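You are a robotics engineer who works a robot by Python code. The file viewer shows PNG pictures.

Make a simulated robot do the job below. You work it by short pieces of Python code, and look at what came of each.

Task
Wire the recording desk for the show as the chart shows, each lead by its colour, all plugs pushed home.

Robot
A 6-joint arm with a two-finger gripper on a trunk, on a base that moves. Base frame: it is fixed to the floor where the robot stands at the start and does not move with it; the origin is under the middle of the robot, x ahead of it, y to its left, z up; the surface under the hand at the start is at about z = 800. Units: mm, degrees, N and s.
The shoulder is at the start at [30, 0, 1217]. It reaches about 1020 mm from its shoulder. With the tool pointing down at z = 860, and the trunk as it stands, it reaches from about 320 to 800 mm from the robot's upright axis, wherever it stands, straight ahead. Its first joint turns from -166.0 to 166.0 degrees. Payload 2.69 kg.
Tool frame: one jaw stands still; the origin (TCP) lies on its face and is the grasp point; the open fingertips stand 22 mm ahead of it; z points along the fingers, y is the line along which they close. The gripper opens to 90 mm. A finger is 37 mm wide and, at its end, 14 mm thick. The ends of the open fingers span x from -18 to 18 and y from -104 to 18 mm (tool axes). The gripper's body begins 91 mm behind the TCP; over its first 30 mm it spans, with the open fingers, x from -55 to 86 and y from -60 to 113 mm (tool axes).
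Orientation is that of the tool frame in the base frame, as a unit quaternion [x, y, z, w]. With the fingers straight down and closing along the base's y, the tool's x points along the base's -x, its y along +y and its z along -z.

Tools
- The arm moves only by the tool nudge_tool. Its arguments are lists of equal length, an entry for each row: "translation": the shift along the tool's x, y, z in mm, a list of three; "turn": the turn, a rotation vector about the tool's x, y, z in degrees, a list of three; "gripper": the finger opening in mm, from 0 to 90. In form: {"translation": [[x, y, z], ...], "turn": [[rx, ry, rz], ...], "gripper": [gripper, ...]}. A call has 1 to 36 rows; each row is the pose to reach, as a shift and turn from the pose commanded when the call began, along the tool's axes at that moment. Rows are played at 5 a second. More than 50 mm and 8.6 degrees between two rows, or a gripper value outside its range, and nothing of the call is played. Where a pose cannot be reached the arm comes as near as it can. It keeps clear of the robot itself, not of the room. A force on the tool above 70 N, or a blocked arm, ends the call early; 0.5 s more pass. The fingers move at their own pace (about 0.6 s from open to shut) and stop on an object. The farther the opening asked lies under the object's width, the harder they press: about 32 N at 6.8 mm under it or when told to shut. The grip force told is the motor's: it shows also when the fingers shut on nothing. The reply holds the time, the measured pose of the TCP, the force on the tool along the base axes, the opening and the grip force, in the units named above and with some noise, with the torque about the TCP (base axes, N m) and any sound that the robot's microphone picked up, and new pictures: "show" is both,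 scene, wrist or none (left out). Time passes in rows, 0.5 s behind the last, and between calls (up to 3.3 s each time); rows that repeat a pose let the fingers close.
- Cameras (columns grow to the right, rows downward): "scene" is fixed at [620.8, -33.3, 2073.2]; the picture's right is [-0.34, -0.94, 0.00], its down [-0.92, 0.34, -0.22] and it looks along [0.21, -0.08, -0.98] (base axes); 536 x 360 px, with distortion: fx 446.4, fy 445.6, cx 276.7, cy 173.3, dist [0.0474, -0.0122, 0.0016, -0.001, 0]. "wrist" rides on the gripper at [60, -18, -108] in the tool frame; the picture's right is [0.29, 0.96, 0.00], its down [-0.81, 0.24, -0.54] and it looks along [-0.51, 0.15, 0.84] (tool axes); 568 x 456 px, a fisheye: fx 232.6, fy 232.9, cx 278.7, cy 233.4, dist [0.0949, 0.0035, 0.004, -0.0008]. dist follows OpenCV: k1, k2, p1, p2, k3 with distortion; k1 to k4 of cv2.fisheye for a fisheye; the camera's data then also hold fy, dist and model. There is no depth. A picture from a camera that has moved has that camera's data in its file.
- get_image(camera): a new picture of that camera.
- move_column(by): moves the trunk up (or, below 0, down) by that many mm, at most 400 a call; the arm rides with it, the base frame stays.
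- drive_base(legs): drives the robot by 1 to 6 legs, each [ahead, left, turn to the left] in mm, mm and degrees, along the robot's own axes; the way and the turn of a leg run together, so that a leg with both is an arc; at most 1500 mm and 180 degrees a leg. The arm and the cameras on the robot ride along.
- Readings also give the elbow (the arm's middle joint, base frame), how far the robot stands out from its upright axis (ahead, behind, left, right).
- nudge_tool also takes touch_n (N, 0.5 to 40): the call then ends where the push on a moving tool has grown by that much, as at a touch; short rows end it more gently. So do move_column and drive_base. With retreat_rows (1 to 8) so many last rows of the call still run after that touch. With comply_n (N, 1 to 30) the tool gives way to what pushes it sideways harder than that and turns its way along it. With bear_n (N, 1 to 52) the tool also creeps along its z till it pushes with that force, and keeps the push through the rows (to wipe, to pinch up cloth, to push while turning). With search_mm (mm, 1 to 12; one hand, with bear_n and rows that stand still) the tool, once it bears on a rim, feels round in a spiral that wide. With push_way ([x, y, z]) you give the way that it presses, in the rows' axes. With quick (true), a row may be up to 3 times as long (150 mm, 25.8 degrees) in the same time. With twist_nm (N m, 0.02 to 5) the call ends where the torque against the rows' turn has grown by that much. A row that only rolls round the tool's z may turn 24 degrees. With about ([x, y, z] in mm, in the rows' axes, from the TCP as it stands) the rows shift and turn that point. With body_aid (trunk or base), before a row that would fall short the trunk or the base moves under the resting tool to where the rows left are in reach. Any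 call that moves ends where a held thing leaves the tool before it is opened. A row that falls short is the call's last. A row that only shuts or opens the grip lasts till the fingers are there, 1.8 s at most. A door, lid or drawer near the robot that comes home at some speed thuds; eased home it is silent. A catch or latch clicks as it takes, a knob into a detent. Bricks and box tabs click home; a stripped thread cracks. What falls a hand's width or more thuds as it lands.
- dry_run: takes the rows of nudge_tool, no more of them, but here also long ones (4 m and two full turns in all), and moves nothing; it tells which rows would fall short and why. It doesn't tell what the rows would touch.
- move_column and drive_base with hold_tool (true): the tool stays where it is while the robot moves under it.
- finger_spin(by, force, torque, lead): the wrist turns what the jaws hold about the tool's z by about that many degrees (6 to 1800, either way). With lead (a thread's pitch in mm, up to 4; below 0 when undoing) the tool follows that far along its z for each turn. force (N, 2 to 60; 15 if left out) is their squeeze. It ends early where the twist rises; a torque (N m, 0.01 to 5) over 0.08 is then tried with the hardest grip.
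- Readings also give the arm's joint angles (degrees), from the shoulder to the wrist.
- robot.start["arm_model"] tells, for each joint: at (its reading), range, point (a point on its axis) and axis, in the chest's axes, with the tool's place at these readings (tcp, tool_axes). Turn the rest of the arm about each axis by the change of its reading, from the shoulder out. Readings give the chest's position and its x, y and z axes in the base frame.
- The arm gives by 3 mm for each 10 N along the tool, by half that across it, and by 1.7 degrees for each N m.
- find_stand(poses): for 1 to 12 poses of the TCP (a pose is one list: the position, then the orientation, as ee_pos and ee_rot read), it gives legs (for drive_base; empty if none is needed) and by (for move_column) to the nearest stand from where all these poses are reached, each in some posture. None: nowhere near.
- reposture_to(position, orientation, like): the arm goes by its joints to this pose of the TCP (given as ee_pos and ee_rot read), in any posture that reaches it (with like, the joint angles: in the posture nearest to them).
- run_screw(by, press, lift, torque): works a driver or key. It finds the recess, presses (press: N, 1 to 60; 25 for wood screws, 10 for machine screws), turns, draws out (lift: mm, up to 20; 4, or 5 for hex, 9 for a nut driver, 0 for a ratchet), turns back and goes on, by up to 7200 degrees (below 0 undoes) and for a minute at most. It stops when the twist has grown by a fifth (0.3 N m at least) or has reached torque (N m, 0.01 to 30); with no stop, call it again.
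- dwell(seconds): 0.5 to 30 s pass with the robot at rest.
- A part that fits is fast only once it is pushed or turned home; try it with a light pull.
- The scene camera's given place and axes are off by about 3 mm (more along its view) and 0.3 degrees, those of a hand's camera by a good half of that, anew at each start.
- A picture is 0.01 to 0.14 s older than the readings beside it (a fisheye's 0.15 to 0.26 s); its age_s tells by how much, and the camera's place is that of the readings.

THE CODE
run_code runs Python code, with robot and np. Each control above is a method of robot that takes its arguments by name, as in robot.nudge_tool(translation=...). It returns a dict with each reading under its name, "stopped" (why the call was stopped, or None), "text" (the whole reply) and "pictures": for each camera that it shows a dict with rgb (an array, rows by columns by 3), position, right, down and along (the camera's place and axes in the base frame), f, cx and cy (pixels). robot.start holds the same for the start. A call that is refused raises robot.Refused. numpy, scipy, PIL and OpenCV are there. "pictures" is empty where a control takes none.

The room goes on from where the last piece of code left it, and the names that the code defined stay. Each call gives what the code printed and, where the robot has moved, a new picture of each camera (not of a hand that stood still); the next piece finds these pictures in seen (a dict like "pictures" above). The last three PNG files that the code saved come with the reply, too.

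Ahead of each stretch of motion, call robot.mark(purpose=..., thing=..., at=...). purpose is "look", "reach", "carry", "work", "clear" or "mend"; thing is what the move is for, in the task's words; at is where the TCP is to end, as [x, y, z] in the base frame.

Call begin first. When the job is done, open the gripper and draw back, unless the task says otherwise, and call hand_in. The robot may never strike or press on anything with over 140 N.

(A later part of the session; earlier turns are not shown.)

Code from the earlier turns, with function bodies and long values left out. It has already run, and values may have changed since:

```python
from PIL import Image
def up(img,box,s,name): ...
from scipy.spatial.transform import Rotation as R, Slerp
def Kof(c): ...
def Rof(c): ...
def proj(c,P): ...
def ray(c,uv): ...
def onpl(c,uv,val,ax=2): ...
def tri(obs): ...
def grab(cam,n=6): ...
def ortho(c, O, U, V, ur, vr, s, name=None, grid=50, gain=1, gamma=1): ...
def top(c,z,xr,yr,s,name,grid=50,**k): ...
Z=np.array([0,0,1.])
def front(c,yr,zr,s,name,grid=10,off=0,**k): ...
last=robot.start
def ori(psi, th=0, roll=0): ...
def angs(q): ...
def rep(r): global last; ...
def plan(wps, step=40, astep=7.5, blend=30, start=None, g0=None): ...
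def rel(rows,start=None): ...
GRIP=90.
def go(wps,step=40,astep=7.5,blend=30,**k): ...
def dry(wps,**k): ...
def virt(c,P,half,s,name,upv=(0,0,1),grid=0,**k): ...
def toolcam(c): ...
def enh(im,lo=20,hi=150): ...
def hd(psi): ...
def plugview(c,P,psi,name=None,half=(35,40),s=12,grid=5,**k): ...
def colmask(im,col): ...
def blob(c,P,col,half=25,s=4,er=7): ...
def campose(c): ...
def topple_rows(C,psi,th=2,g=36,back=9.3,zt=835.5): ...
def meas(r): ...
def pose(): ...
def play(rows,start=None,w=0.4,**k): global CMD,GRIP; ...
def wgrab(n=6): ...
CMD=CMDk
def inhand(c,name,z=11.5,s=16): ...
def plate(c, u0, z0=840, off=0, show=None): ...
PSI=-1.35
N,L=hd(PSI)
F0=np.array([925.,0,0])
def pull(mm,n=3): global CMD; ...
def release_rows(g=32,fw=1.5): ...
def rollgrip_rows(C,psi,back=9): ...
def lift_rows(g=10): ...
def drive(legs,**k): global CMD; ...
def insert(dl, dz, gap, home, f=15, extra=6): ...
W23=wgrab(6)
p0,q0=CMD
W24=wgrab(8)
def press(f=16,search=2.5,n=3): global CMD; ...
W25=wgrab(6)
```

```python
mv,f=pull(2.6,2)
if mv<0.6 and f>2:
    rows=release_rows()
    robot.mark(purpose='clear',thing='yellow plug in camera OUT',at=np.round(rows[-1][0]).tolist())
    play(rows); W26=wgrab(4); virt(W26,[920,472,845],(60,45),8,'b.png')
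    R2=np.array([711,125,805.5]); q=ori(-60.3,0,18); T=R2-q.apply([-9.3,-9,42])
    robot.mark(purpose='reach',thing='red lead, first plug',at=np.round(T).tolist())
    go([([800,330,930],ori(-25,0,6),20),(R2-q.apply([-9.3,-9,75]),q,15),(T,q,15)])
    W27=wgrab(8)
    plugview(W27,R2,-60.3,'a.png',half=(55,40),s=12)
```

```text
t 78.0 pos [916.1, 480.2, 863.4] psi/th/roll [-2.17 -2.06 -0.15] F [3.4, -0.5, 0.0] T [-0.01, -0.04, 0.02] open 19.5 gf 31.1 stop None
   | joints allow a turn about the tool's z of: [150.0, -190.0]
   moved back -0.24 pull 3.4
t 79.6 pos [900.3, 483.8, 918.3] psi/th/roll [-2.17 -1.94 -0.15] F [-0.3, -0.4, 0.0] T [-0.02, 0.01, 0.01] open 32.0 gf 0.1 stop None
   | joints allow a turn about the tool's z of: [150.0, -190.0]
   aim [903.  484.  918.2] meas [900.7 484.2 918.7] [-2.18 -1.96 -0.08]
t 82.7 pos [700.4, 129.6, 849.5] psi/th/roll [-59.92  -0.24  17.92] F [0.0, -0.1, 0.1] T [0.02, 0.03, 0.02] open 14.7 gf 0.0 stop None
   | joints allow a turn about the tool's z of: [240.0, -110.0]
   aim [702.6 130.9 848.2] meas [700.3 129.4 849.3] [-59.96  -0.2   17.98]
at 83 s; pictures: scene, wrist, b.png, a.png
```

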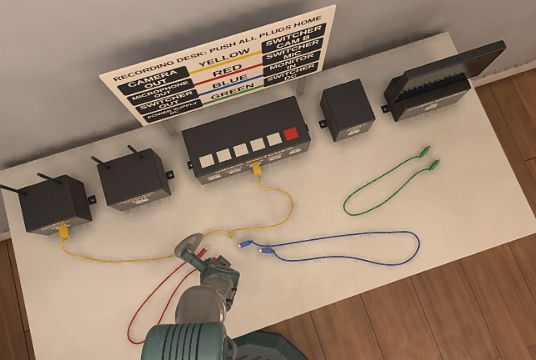

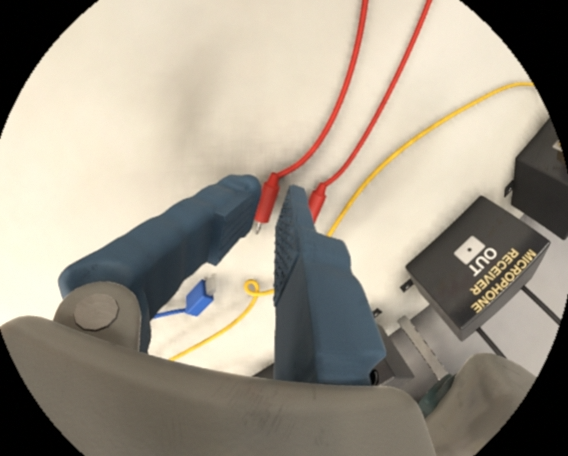

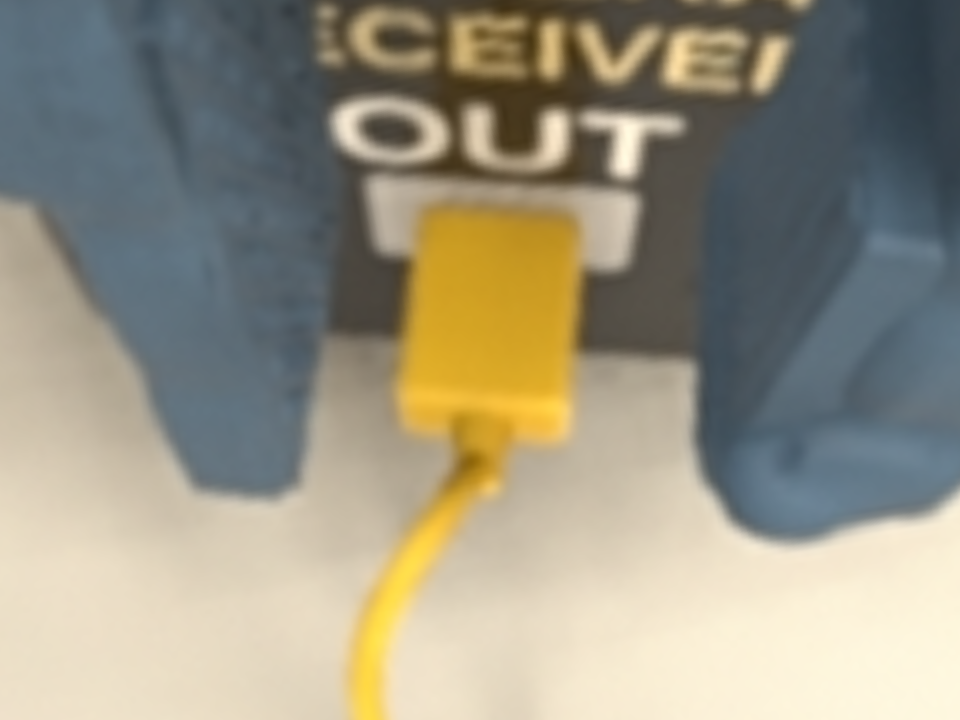

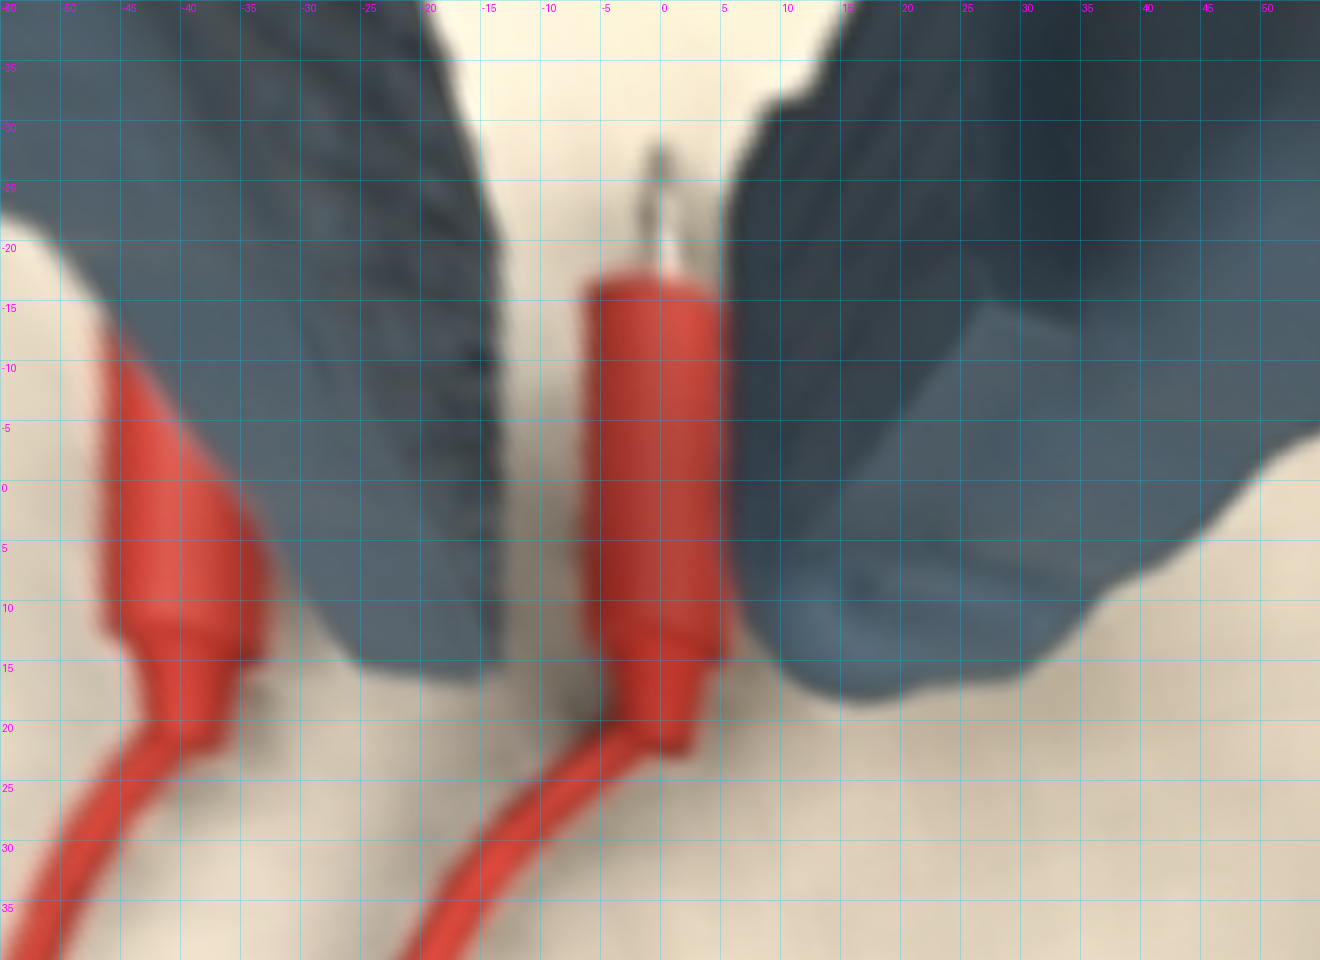

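```python
def down_round(C,psi,back=8.8,roll=18,g=15,yc=-7.3):
    q=ori(psi,0,roll); G=np.array(C)-q.apply([-back,yc,14]); zt=q.apply([0,0,1])
    p0=CMD[0]; A=G-zt*5
    rows=[(p0+(A-p0)*k,q,g) for k in (0.2,0.4,0.6,0.8,0.93)]+[(G-zt*a,q,g) for a in np.arange(5,-4.1,-1)]
    return play(rows,touch_n=3),G,q
d,l=hd(-60.3); R2=R2+0.4*l; R1=R2+39.6*l
robot.mark(purpose='reach',thing='red lead, first plug',at=[709,134,821])
r,G,q=down_round(R2,-60); print(G)
W28=wgrab(6); inhand(W28,'a.png',z=14,s=12)
```

```text
t 85.8 pos [709.3, 134.1, 820.8] psi/th/roll [-6.031e+01 -6.000e-02  1.820e+01] F [0.4, -0.4, 1.2] T [0.02, 0.0, 0.02] open 14.7 gf 0.1 stop stopped in row 13: the force on the tool changed by as much as was asked; the commanded pose now lies on the row's line, as far along as the tool got
   | joints allow a turn about the tool's z of: [240.0, -100.0]
   | stopped in row 13: the force on the tool changed by as much as was asked; the commanded pose now lies on the row's line, as far along as the tool got
   aim [710.3 134.7 817.3] meas [709.6 134.1 821. ] [-6.033e+01  1.000e-02  1.822e+01]
[709.21338612 134.12744434 821.07061529]
at 86 s; pictures: scene, wrist, a.png
```

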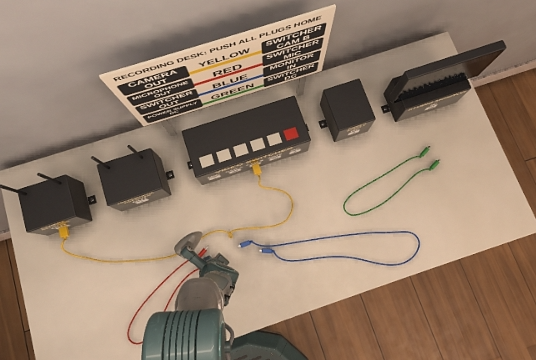

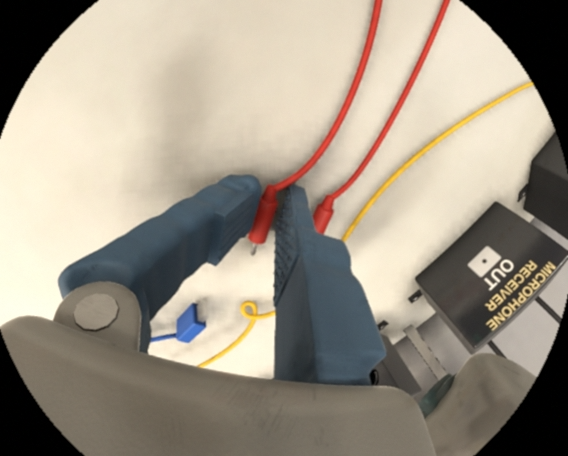

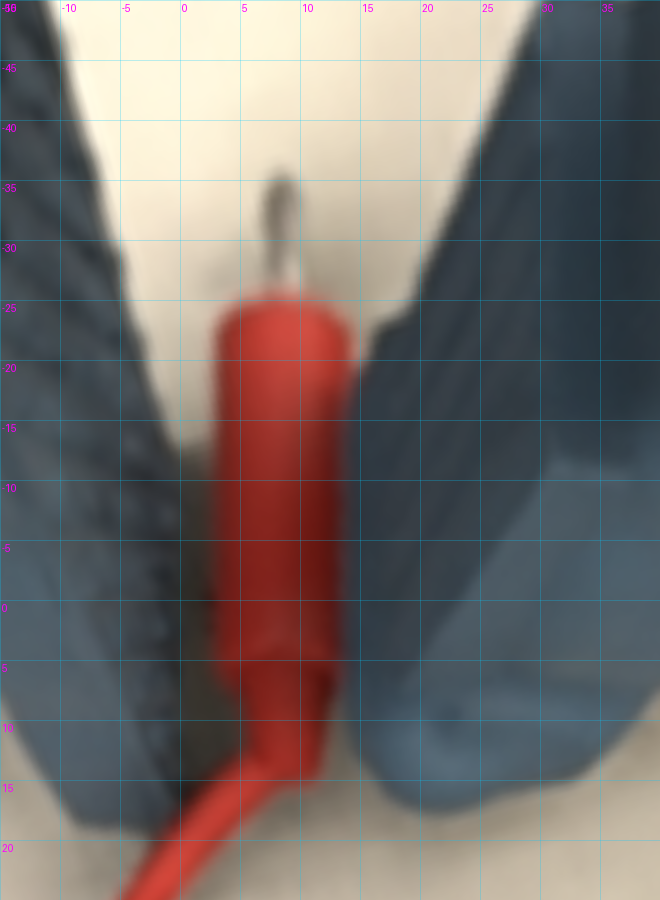

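```python
def grip_round(shift=1.5):
    P,q=CMD; l=q.apply([0,1,0]); l[2]=0; l/=np.linalg.norm(l); P=P-l*shift
    return [(P-Z*0.5,q,0),(P-Z*1,q,0),(P-Z*1,q,0),(P+Z*5,q,0),(P+Z*16,q,0)]
r=play(grip_round()+[(CMD[0]+[3,-2,30],CMD[1],0)])
W29=wgrab(6); inhand(W29,'a.png',z=14,s=14)
```

```text
t 88.1 pos [711.4, 133.6, 849.7] psi/th/roll [-60.58  -0.14  18.04] F [-0.2, 0.0, -0.6] T [-0.02, -0.01, 0.04] open 7.7 gf 31.9 stop None
   | joints allow a turn about the tool's z of: [230.0, -110.0]
   aim [712.6 132.1 851. ] meas [711.9 134.2 850.4] [-60.5   -0.09  18.16]
at 89 s; pictures: scene, wrist, a.png
```

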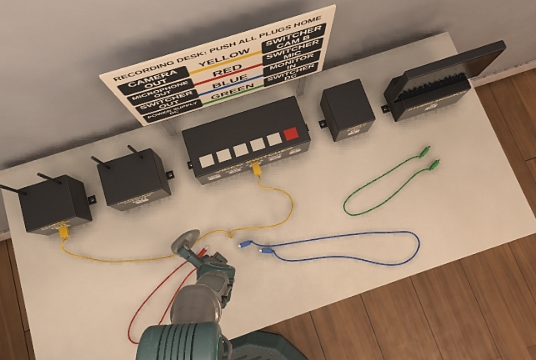

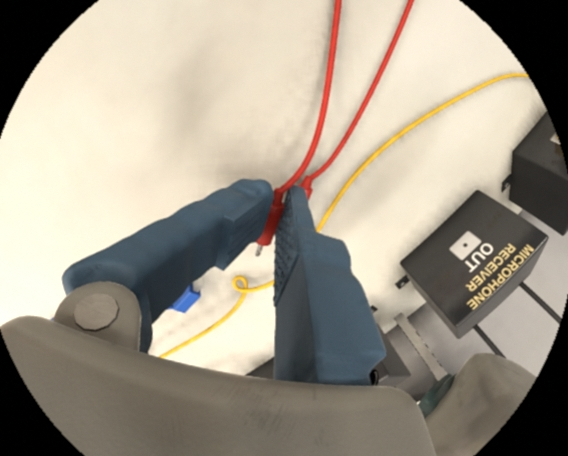

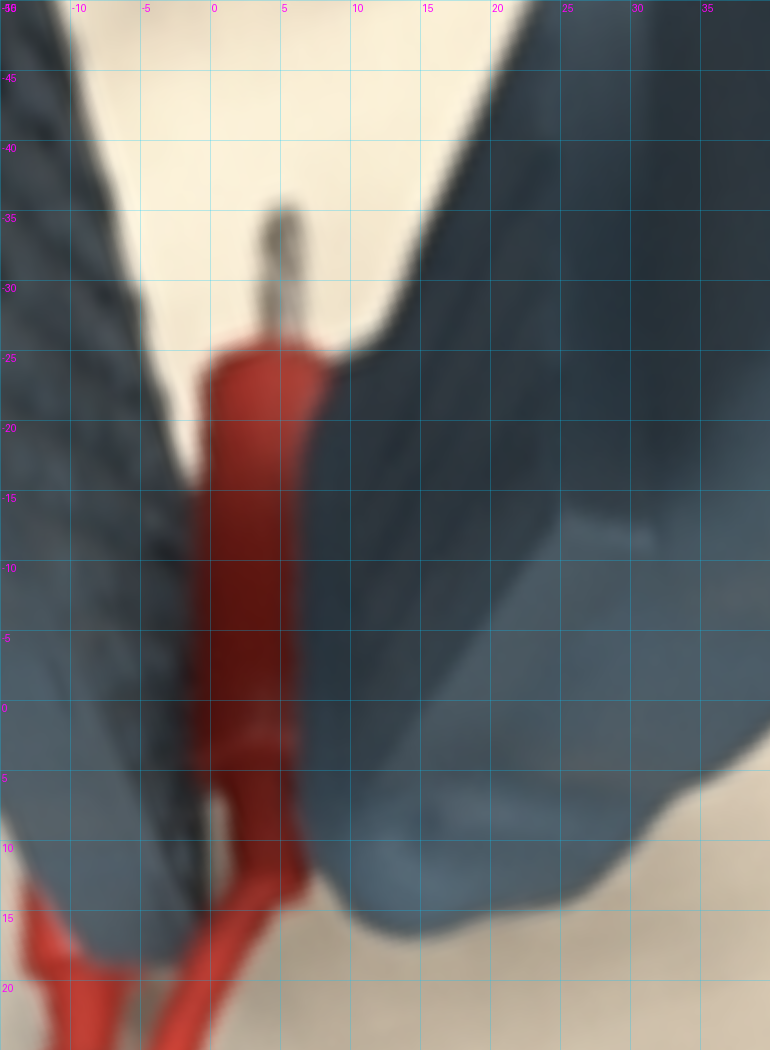

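```python
W29=wgrab(16)
def strip(c,y,z=14,s=18,gam=0.6):
    ortho(toolcam(c),[0,y,z],[0,-1,0],[1,0,0],(-12,12),(-42,22),s,'t.png',2,gamma=gam); return np.array(Image.open('t.png'))
Image.fromarray(np.hstack([strip(W28,-8.3),strip(W29,-4.7)])).save('a.png')
for c,y in ((W28,-8.3),(W29,-4.7)):
    im=ortho(toolcam(c),[0,y,14],[0,-1,0],[1,0,0],(-1.2,1.2),(-40,20),4).astype(float).mean(1)
    xs=np.arange(-40,20,.25); g=np.gradient(im[:,1]); gr=np.gradient(im[:,0])
    print([ (xs[(xs>a)&(xs<b)][np.argmax(s*v[(xs>a)&(xs<b)])]) for a,b,s,v in [(-39,-32,-1,g),(-28,-22,-1,g),(0,8,-1,gr)]])
```

```text
[np.float64(-35.25), np.float64(-25.5), np.float64(4.0)]
[np.float64(-35.0), np.float64(-25.5), np.float64(3.75)]
at 89 s; pictures: t.png, a.png
```

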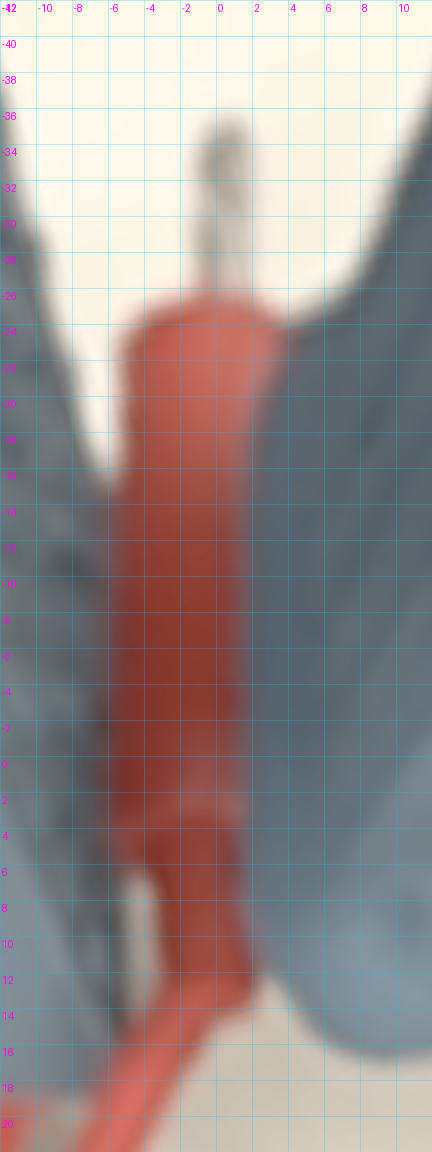

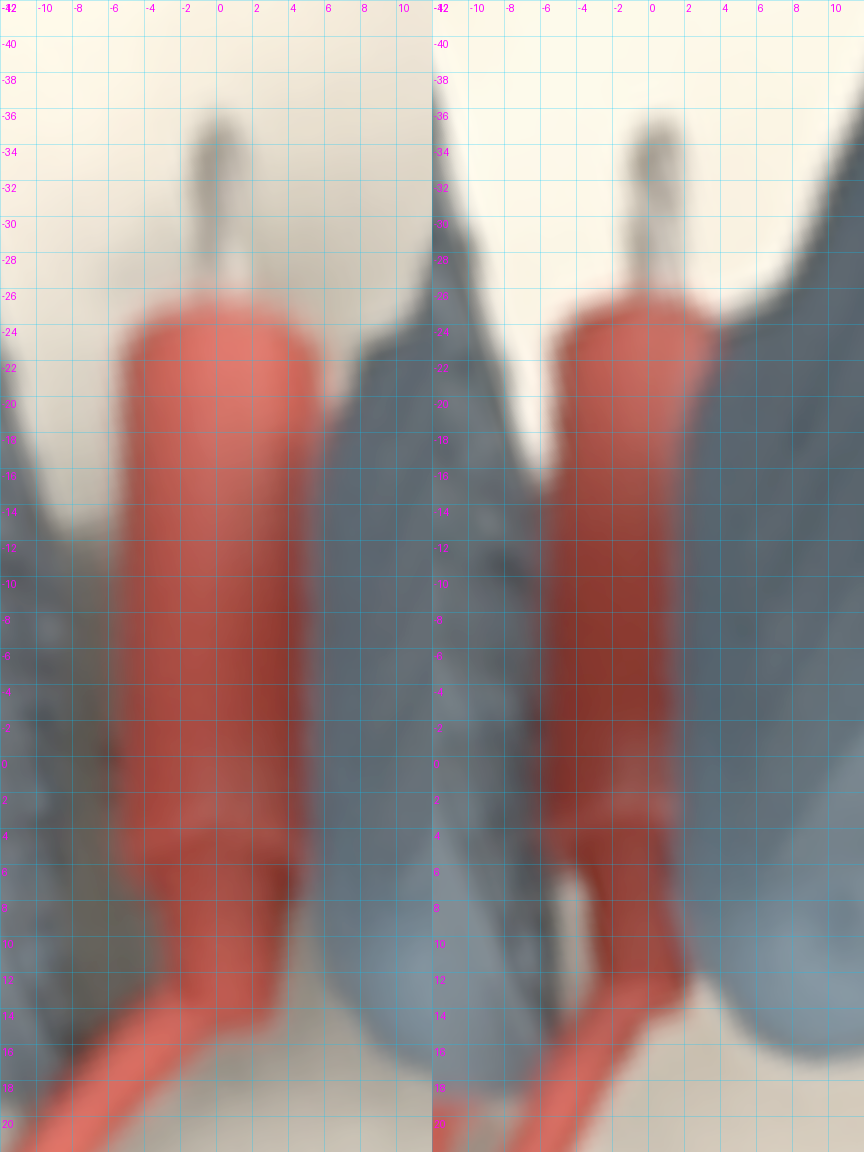

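```python
TIP=np.array([-35.5,-5.1,14.4]); QR=ori(PSI+0.8,0.8,18)
def sock(u,z=844.7): return F0+L*u+Z*z
T=sock(41.3)-N*8-QR.apply(TIP)
robot.mark(purpose='carry',thing='red plug to switcher MIC',at=np.round(T).tolist())
r=go([([770,95,890],ori(-35,0,18),0),(T-N*28+Z*8,QR,0),(T,QR,0)],step=32,blend=15)
W30=wgrab(8)
front(W30,(-130,100),(800,915),7,'a.png',grid=10)
inhand(W30,'b.png',z=14.4,s=14)
P,uv=plate(W30,41.3,844.5); print(P,CMD[0]+CMD[1].apply(TIP))
```

```text
t 92.0 pos [880.6, 43.0, 857.4] psi/th/roll [-0.44  0.86 17.95] F [0.9, 0.0, 0.2] T [0.03, 0.01, 0.02] open 7.7 gf 31.9 stop None
   | joints allow a turn about the tool's z of: [200.0, -140.0]
   aim [882.3  42.4 859.5] meas [880.7  43.1 858.1] [-0.46  0.87 17.92]
hole u,z 40.97 844.75 size 4.2 4.2
[925.96518027  40.95594193 844.75258621] [916.79302612  42.0084505  843.70606704]
at 92 s; pictures: scene, wrist, a.png, b.png
```

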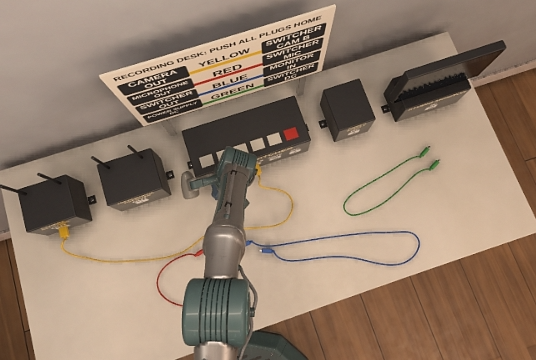

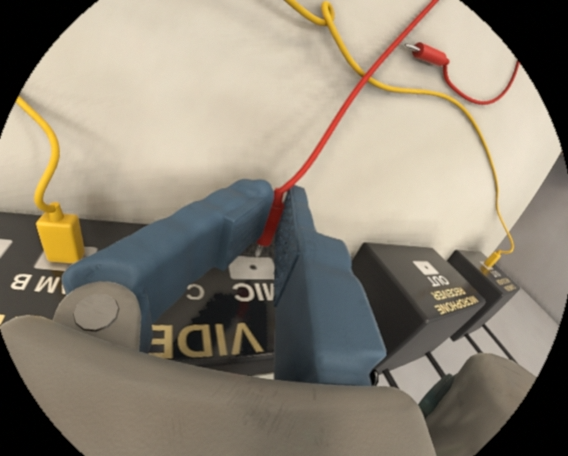

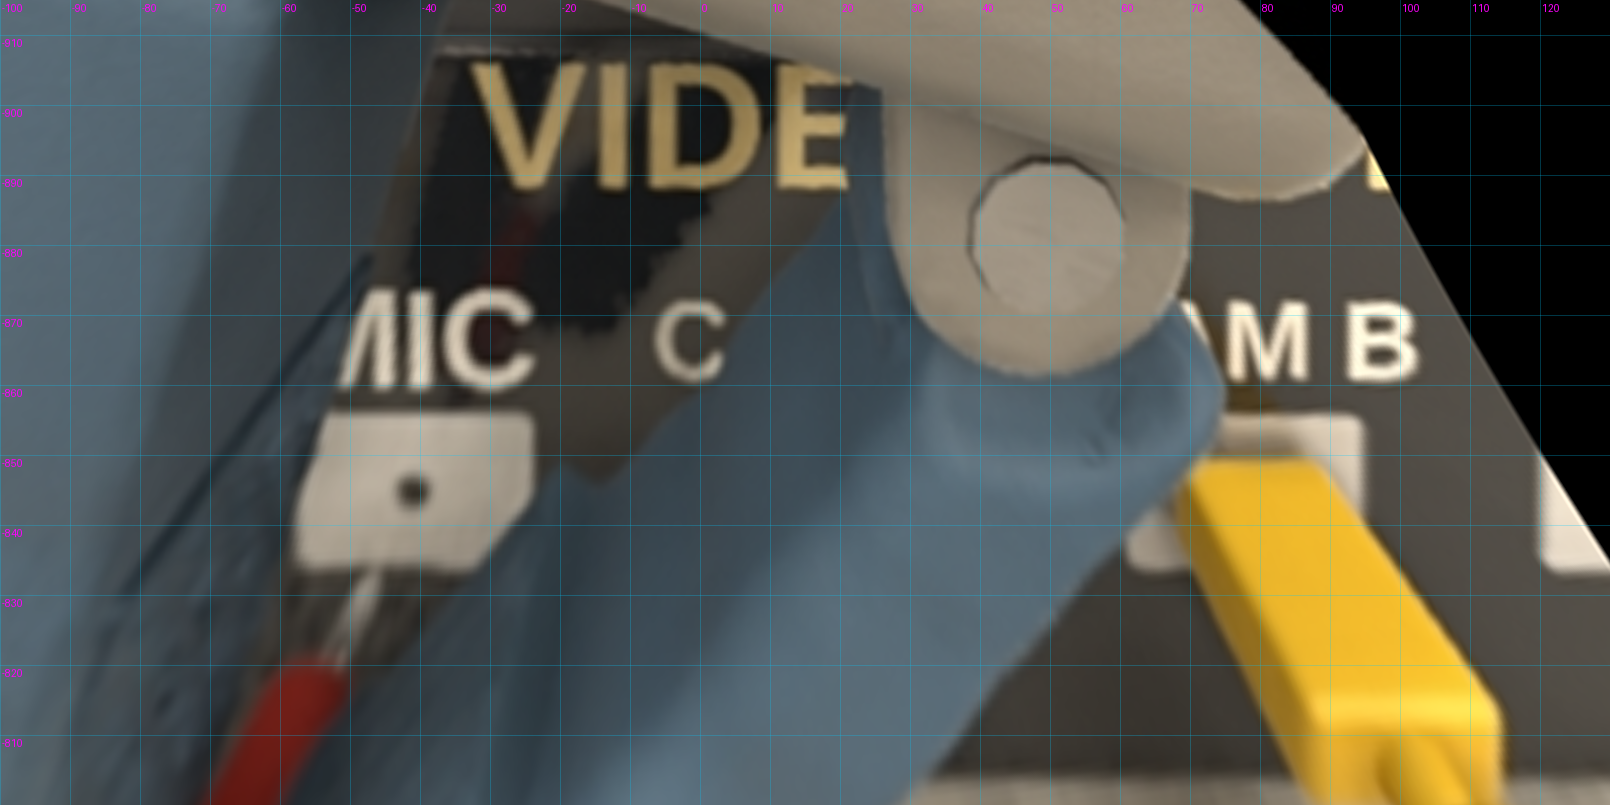

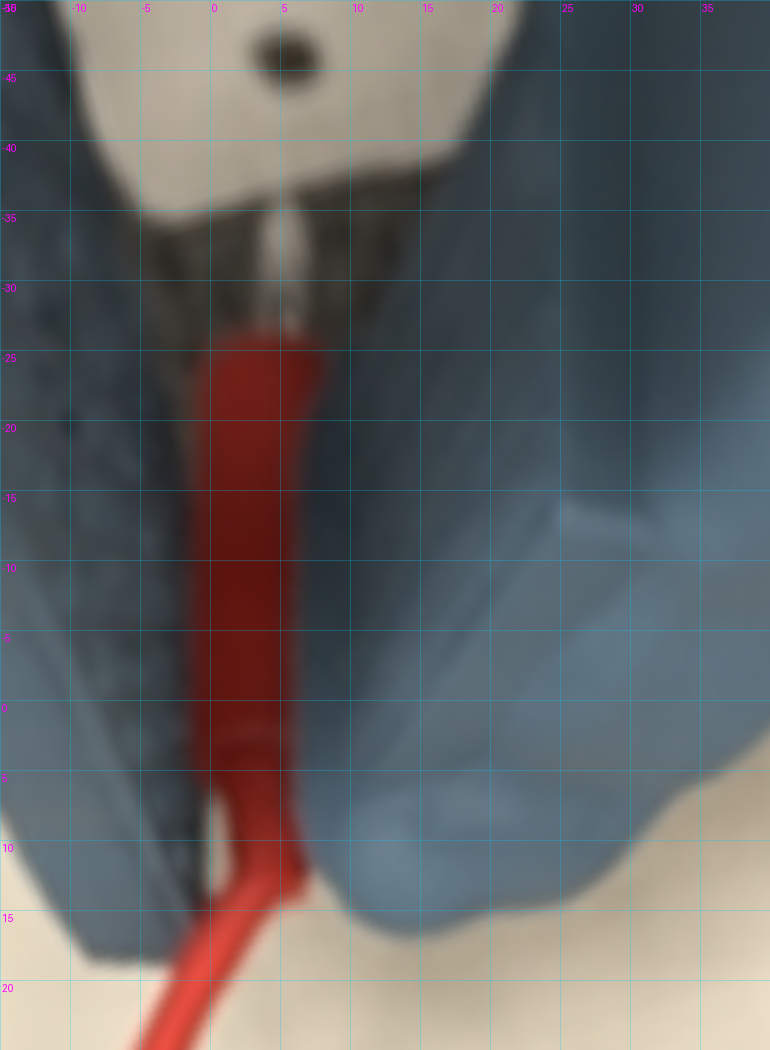

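```python
def approach(fw,dl,dz):
    p0,q0=CMD; S=L*dl+Z*dz
    n=max(2,int(np.ceil(fw/4)))
    return play([(p0+N*fw*(i+1)/n+S*min(1,(i+1)/(n-1)),q0,GRIP) for i in range(n)])
robot.mark(purpose='work',thing='red plug into switcher MIC',at=[904,42,859])
approach(7,-0.5,0.4)
W31=wgrab(6); inhand(W31,'a.png',z=14.4,s=14)
r=press(15,2.5)
W32=wgrab(6); inhand(W32,'b.png',z=14.4,s=14)
```

```text
t 92.8 pos [887.9, 42.1, 857.6] psi/th/roll [-0.44  0.86 17.95] F [0.6, 1.0, -1.2] T [-0.03, 0.02, 0.0] open 7.7 gf 31.9 stop None
   | joints allow a turn about the tool's z of: [200.0, -140.0]
   aim [888.1  42.2 858.9] meas [888.   42.9 858.6] [-0.48  0.9  17.92]
t 96.8 pos [906.2, 42.7, 861.5] psi/th/roll [-0.95 -0.85 18.3 ] F [-4.0, -0.9, 3.1] T [0.0, -0.06, 0.0] open 7.2 gf 32.3 stop stopped in row 3: it sank and bears again, or is held from two sides; the commanded pose is now the measured one
   | mean force: [-5.62, 0.14, 1.44]
   | joints allow a turn about the tool's z of: [200.0, -140.0]
   | the tool went since the first touch: [9.6, -0.3, 0.8]
   | heard: snap
   | stopped in row 3: it sank and bears again, or is held from two sides; the commanded pose is now the measured one
   went [17.3  0.3  1.9]
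at 97 s; pictures: scene, wrist, a.png, b.png
```

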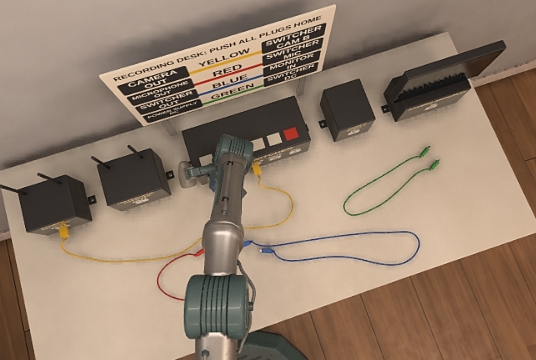

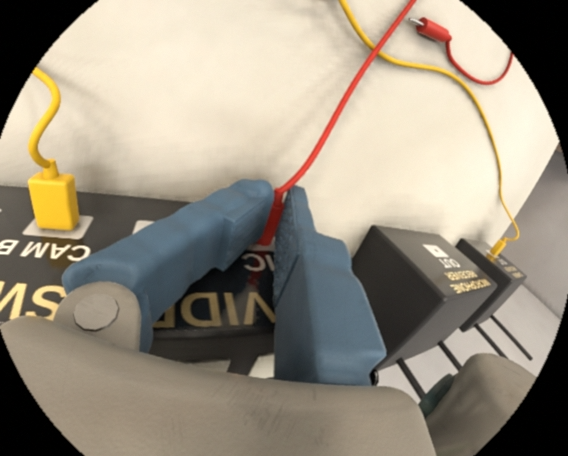

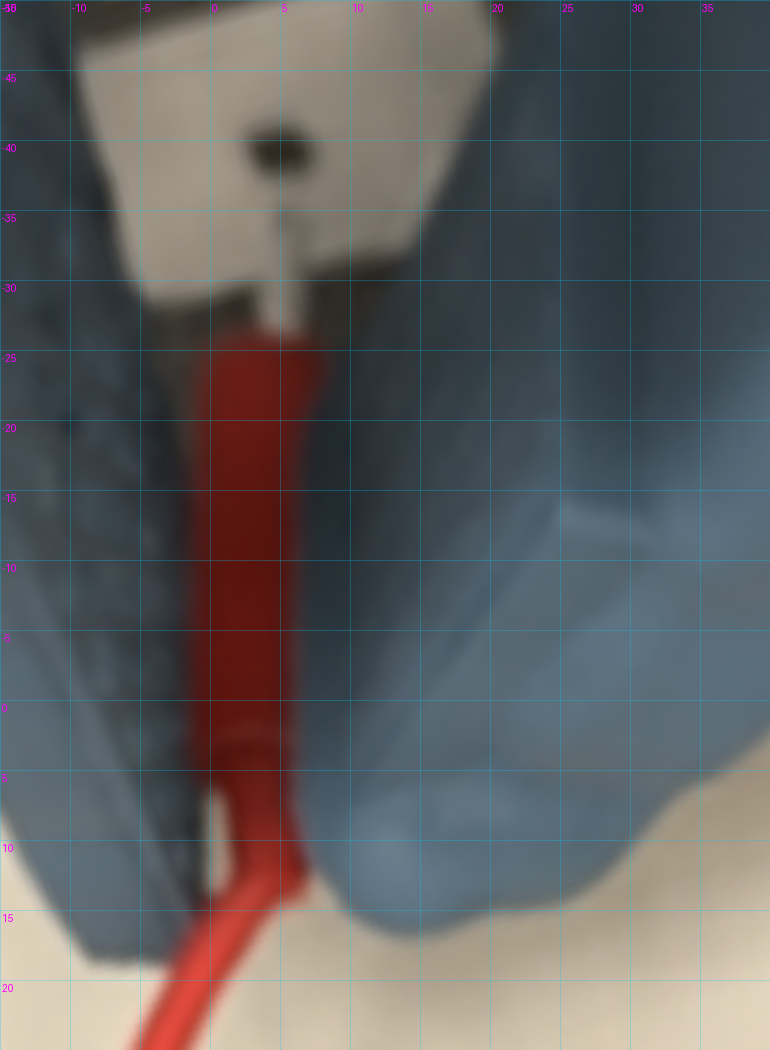

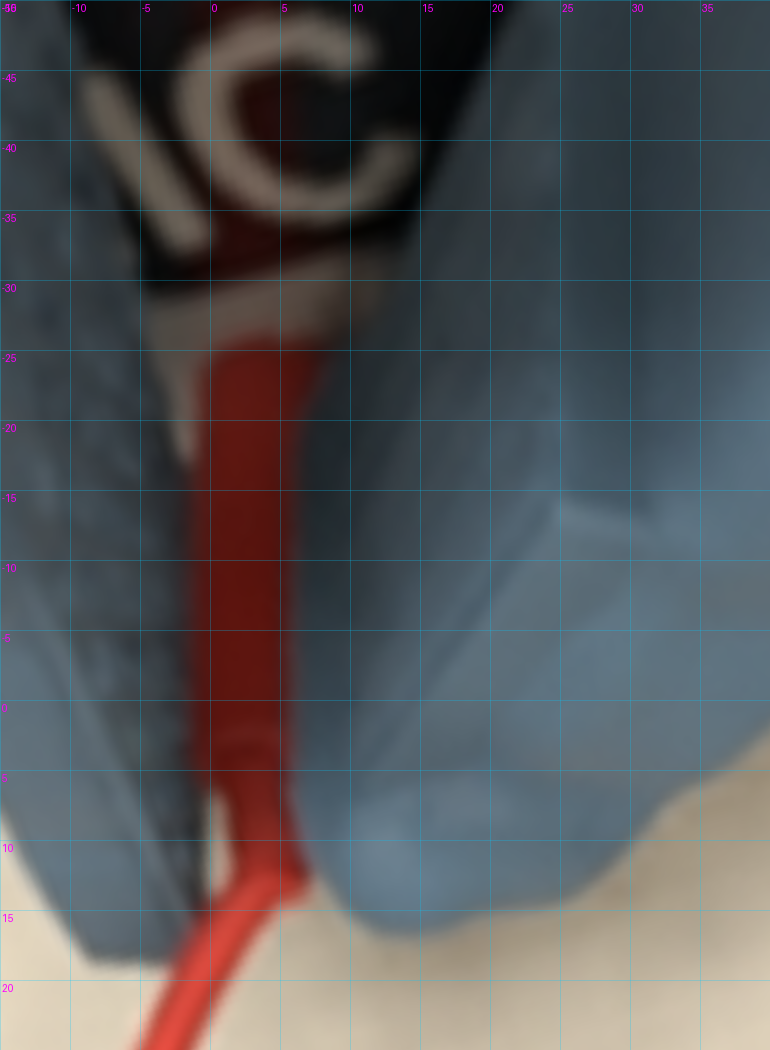

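```python
def release_round(g=18,fw=1.2):
    p,q=CMD; p=p+N*fw; y=q.apply([0,1,0]); u=-q.apply([0,0,1])
    return [(p,q,g),(p,q,g),(p+y*2,q,g),(p+y*3+u*8-N*1,q,g),(p+y*3+u*28-N*4,q,g),(p+y*6+u*52-N*14,q,g)]
Rb,_=blob(W32,R1,'r'); print(Rb,R1)
plugview(W32,R1,-60,'c.png',half=(40,40),s=8)
mv,f=pull(2.6,2)
if mv<0.6 and f>1.5:
    rows=release_round()
    robot.mark(purpose='clear',thing='red plug in switcher MIC',at=np.round(rows[-1][0]).tolist())
    play(rows); W33=wgrab(4); virt(W33,[912,41,845],(60,45),8,'b.png')
    if np.linalg.norm(Rb-R1)<6:
        q=ori(-60,0,18); T=R1-q.apply([-9.3,-8,42])
        robot.mark(purpose='reach',thing='red lead, second plug',at=np.round(T).tolist())
        go([([800,100,915],ori(-35,0,18),15),(R1-q.apply([-9.3,-8,70]),q,15),(T,q,15)],step=35)
        W34=wgrab(8)
        plugview(W34,R1,-60,'a.png',half=(55,40),s=12)
```

```text
[747.6780011 150.0731258 805.5      ] [745.74526058 144.81834674 805.5       ]
t 97.5 pos [906.1, 42.7, 861.4] psi/th/roll [-0.79 -0.59 18.19] F [6.0, -0.4, -1.7] T [-0.01, -0.07, 0.02] open 7.2 gf 31.8 stop None
   | joints allow a turn about the tool's z of: [200.0, -140.0]
   moved back 0.34 pull 6.0
t 99.8 pos [889.8, 32.4, 911.5] psi/th/roll [-0.91 -0.61 18.19] F [1.0, -0.1, -1.3] T [0.03, 0.03, 0.01] open 18.6 gf 0.1 stop None
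   | joints allow a turn about the tool's z of: [200.0, -140.0]
   aim [890.8  31.8 911.5] meas [890.4  31.7 911.6] [-0.88 -0.61 18.26]
t 102.6 pos [736.0, 148.8, 848.8] psi/th/roll [-59.91  -0.18  17.83] F [0.1, 0.0, 0.0] T [0.0, 0.02, -0.04] open 15.1 gf 0.1 stop None
   | joints allow a turn about the tool's z of: [220.0, -130.0]
   aim [736.4 150.2 847.9] meas [736.6 148.8 849.2] [-59.84  -0.09  17.92]
at 103 s; pictures: scene, wrist, c.png, b.png, a.png
```

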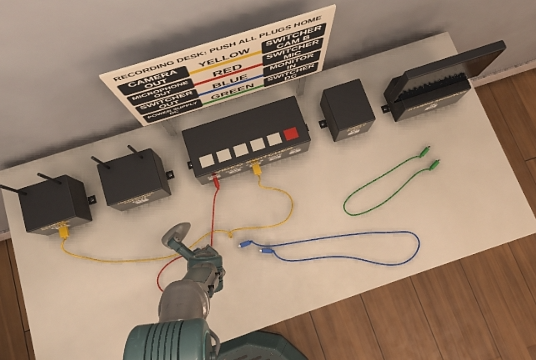

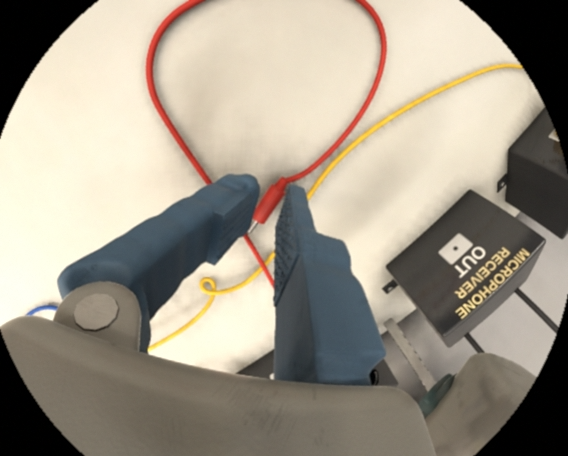

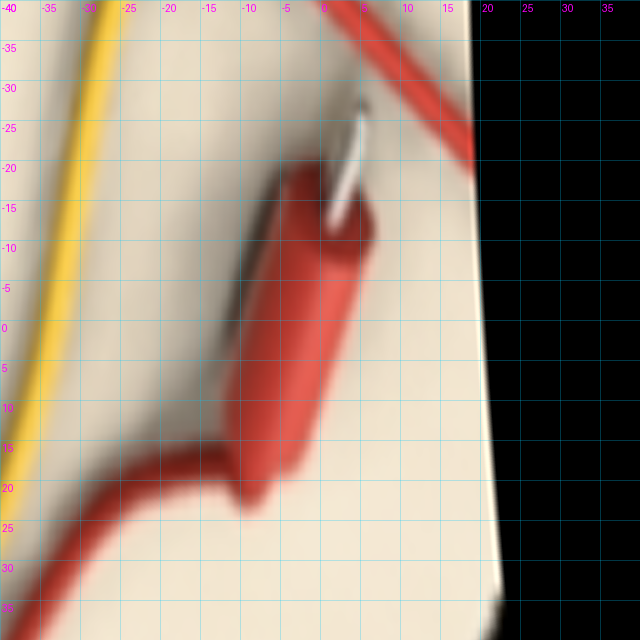

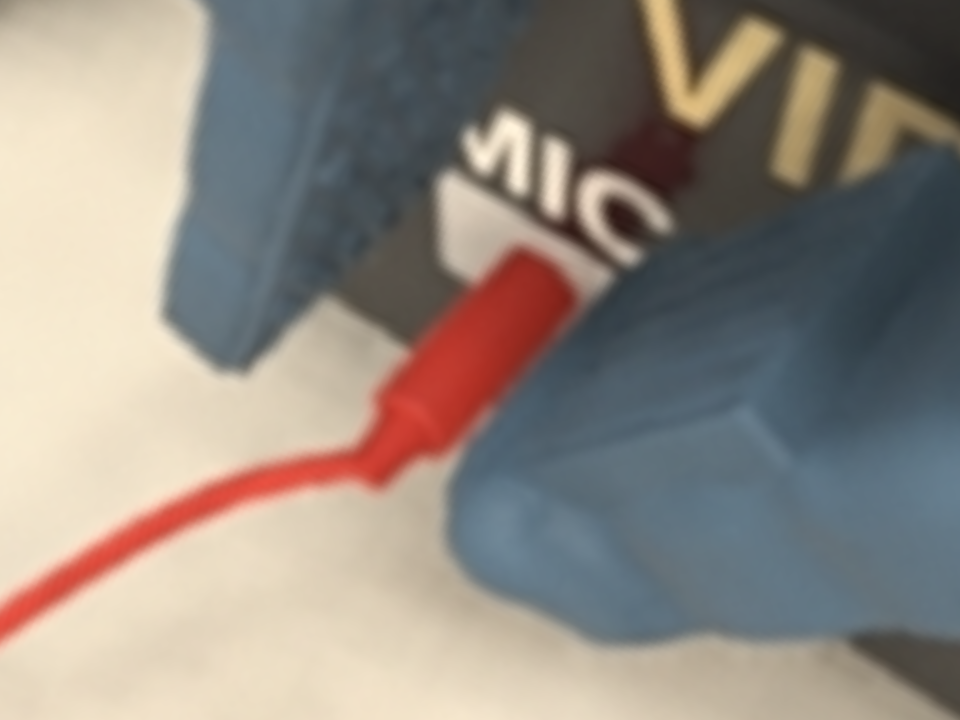

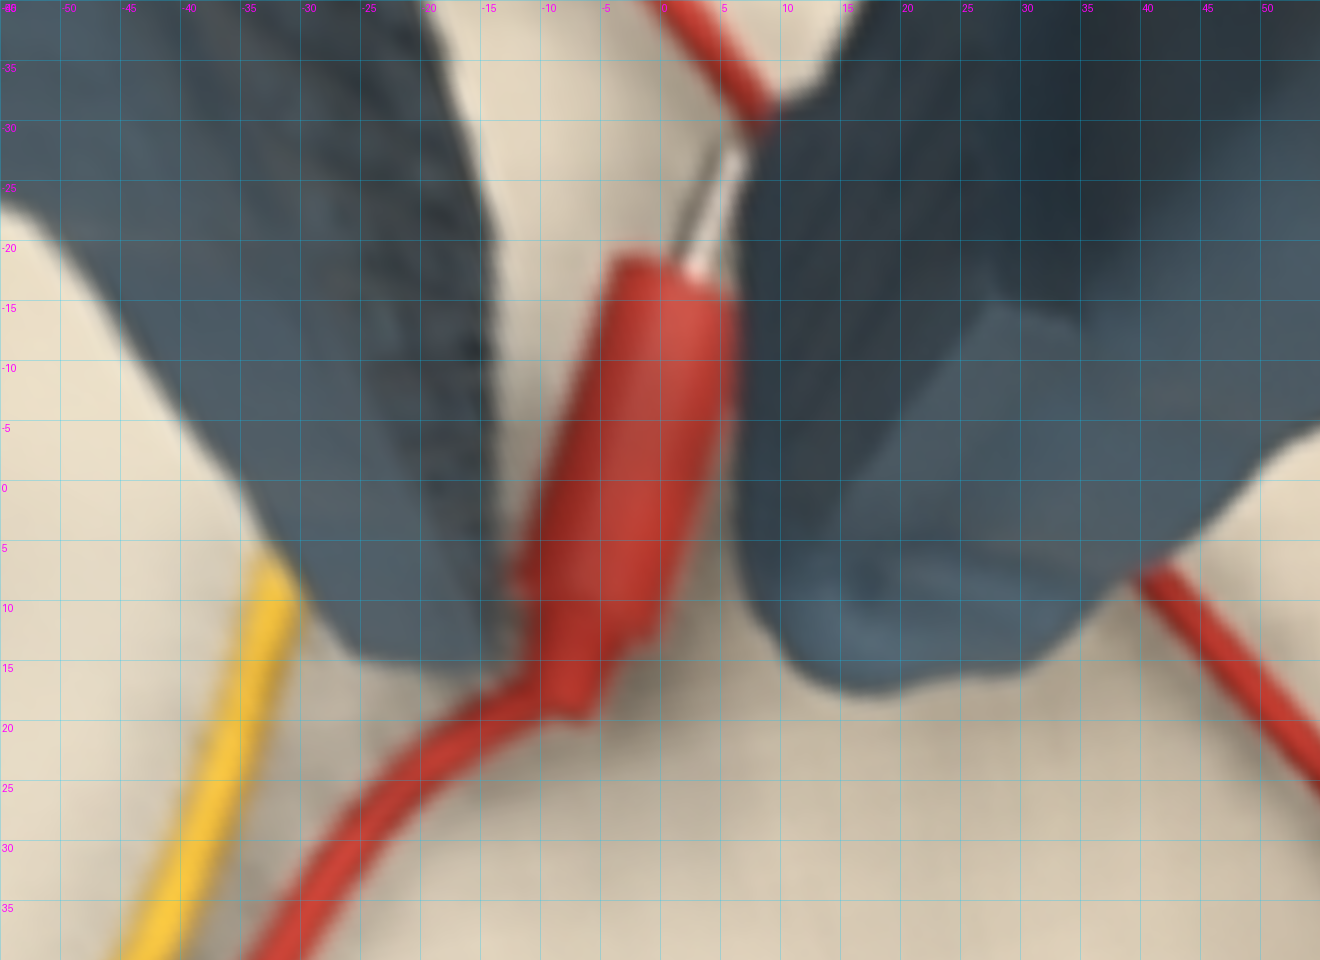

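```python
d,l=hd(-60); R1=R1+2.1*l+2.3*d
robot.mark(purpose='reach',thing='red lead, second plug',at=np.round(R1-ori(-76.7,0,18).apply([-9.2,-6.8,14])).tolist())
r,G,q=down_round(R1,-76.7,back=9.2,yc=-6.8); print(G)
W35=wgrab(10); inhand(W35,'a.png',z=14,s=12)
```

```text
Traceback (most recent call last):
  File "code47", line 4, in <module>
    r,G,q=down_round(R1,-76.7,back=9.2,yc=-6.8); print(G)
          ~~~~~~~~~~^^^^^^^^^^^^^^^^^^^^^^^^^^^
  File "code41", line 6, in down_round
    return play(rows,touch_n=3),G,q
           ~~~~^^^^^^^^^^^^^^^^
  File "code15", line 9, in play
    r=robot.nudge_tool(**rel(rows,start),**k); GRIP=rows[-1][2]; rep(r); m=meas(r)
Refused: row 1 steps farther than a row can; nothing moved
at 103 s; pictures: scene, wrist
```

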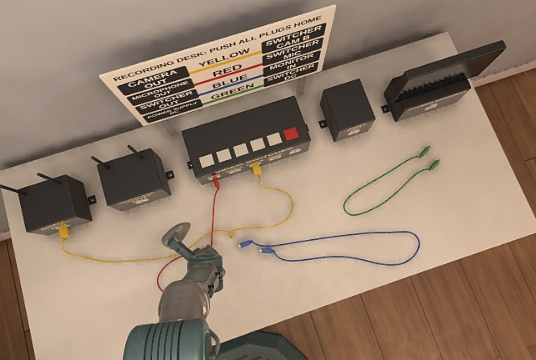

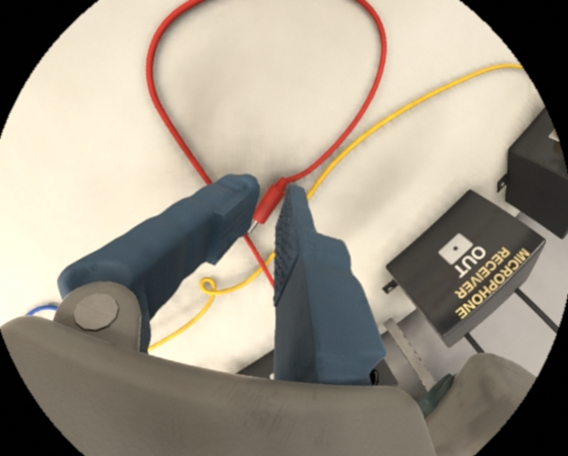

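```python
def down_round(C,psi,back=8.8,roll=18,g=15,yc=-7.3,zc=14):
    q=ori(psi,0,roll); G=np.array(C)-q.apply([-back,yc,zc]); zt=q.apply([0,0,1])
    p0,q0=CMD; A=G-zt*14; sl=Slerp([0,1],R.concatenate([q0,q]))
    n=max(3,int(np.ceil(np.degrees((q0.inv()*q).magnitude())/7)))
    rows=[(p0+(A-p0)*k/n,sl(k/n),g) for k in range(1,n+1)]+[(G-zt*a,q,g) for a in [9.5,5.5,3]+list(np.arange(1.5,-5,-1))]
    return play(rows,touch_n=3),G,q
r,G,q=down_round(R1,-76.7,back=9.2,yc=-6.8); print(G)
W35=wgrab(10); inhand(W35,'a.png',z=14,s=12)
```

```text
t 104.8 pos [746.5, 154.7, 824.8] psi/th/roll [-76.9    0.12  18.17] F [-0.9, -0.1, 1.5] T [0.03, -0.01, 0.03] open 15.1 gf 0.0 stop stopped in row 8: the force on the tool changed by as much as was asked; the commanded pose now lies on the row's line, as far along as the tool got
   | joints allow a turn about the tool's z of: [240.0, -110.0]
   | stopped in row 8: the force on the tool changed by as much as was asked; the commanded pose now lies on the row's line, as far along as the tool got
   aim [750.  153.6 816.6] meas [747.3 154.7 825.1] [-76.87   0.16  18.16]
[748.68098014 153.32225809 820.91610679]
at 105 s; pictures: scene, wrist, a.png
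```

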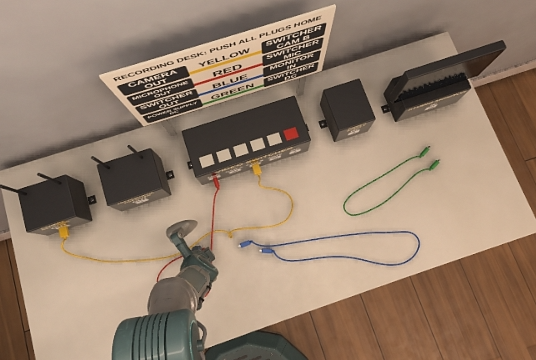

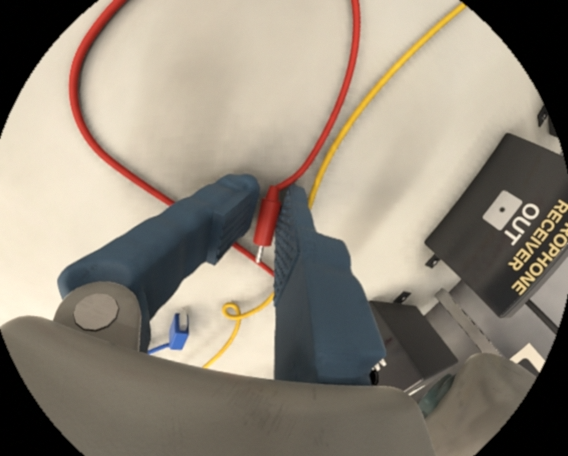

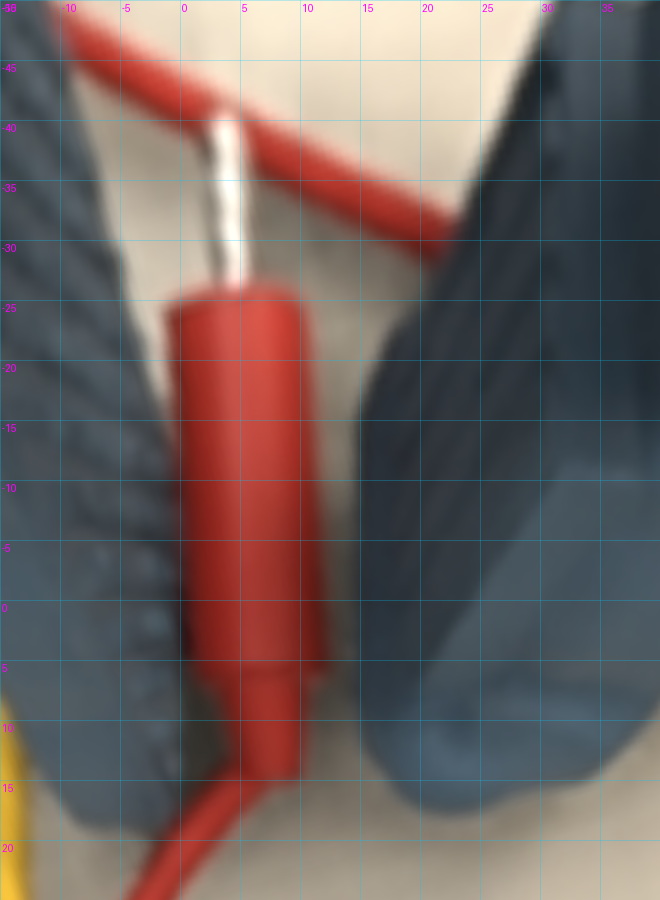

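```python
p0,q0=CMD; zt=q0.apply([0,0,1]); S=q0.apply([-2.2,2.5,0])
robot.mark(purpose='mend',thing='red lead, second plug: fingertip off the lead',at=np.round(p0+S+zt*4).tolist())
play([(p0-zt*3,q0,15),(p0-zt*3.5+S,q0,15)])
r=play([(p0+S+zt*a,q0,15) for a in [-1,1,2.5,3.5,4.5,5.5,6.5,7.5,8.5]],touch_n=3)
W36=wgrab(10); inhand(W36,'a.png',z=14,s=12)
```

```text
t 106.4 pos [748.9, 151.2, 827.6] psi/th/roll [-76.8    0.28  17.98] F [0.1, 0.2, -0.7] T [0.02, 0.01, -0.03] open 15.1 gf 0.1 stop None
   | joints allow a turn about the tool's z of: [240.0, -110.0]
   aim [749.  152.9 829.3] meas [749.  150.9 827.8] [-76.79   0.3   18.08]
t 108.2 pos [751.3, 152.8, 821.3] psi/th/roll [-76.82   0.19  17.91] F [-0.1, -0.7, 0.4] T [0.05, 0.02, 0.02] open 15.1 gf 0.2 stop stopped in row 6: the force on the tool changed by as much as was asked; the commanded pose now lies on the row's line, as far along as the tool got
   | joints allow a turn about the tool's z of: [240.0, -110.0]
   | stopped in row 6: the force on the tool changed by as much as was asked; the commanded pose now lies on the row's line, as far along as the tool got
   aim [752.7 153.7 817.9] meas [752.  152.4 821.5] [-76.85   0.18  18.02]
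at 108 s; pictures: scene, wrist, a.png
```

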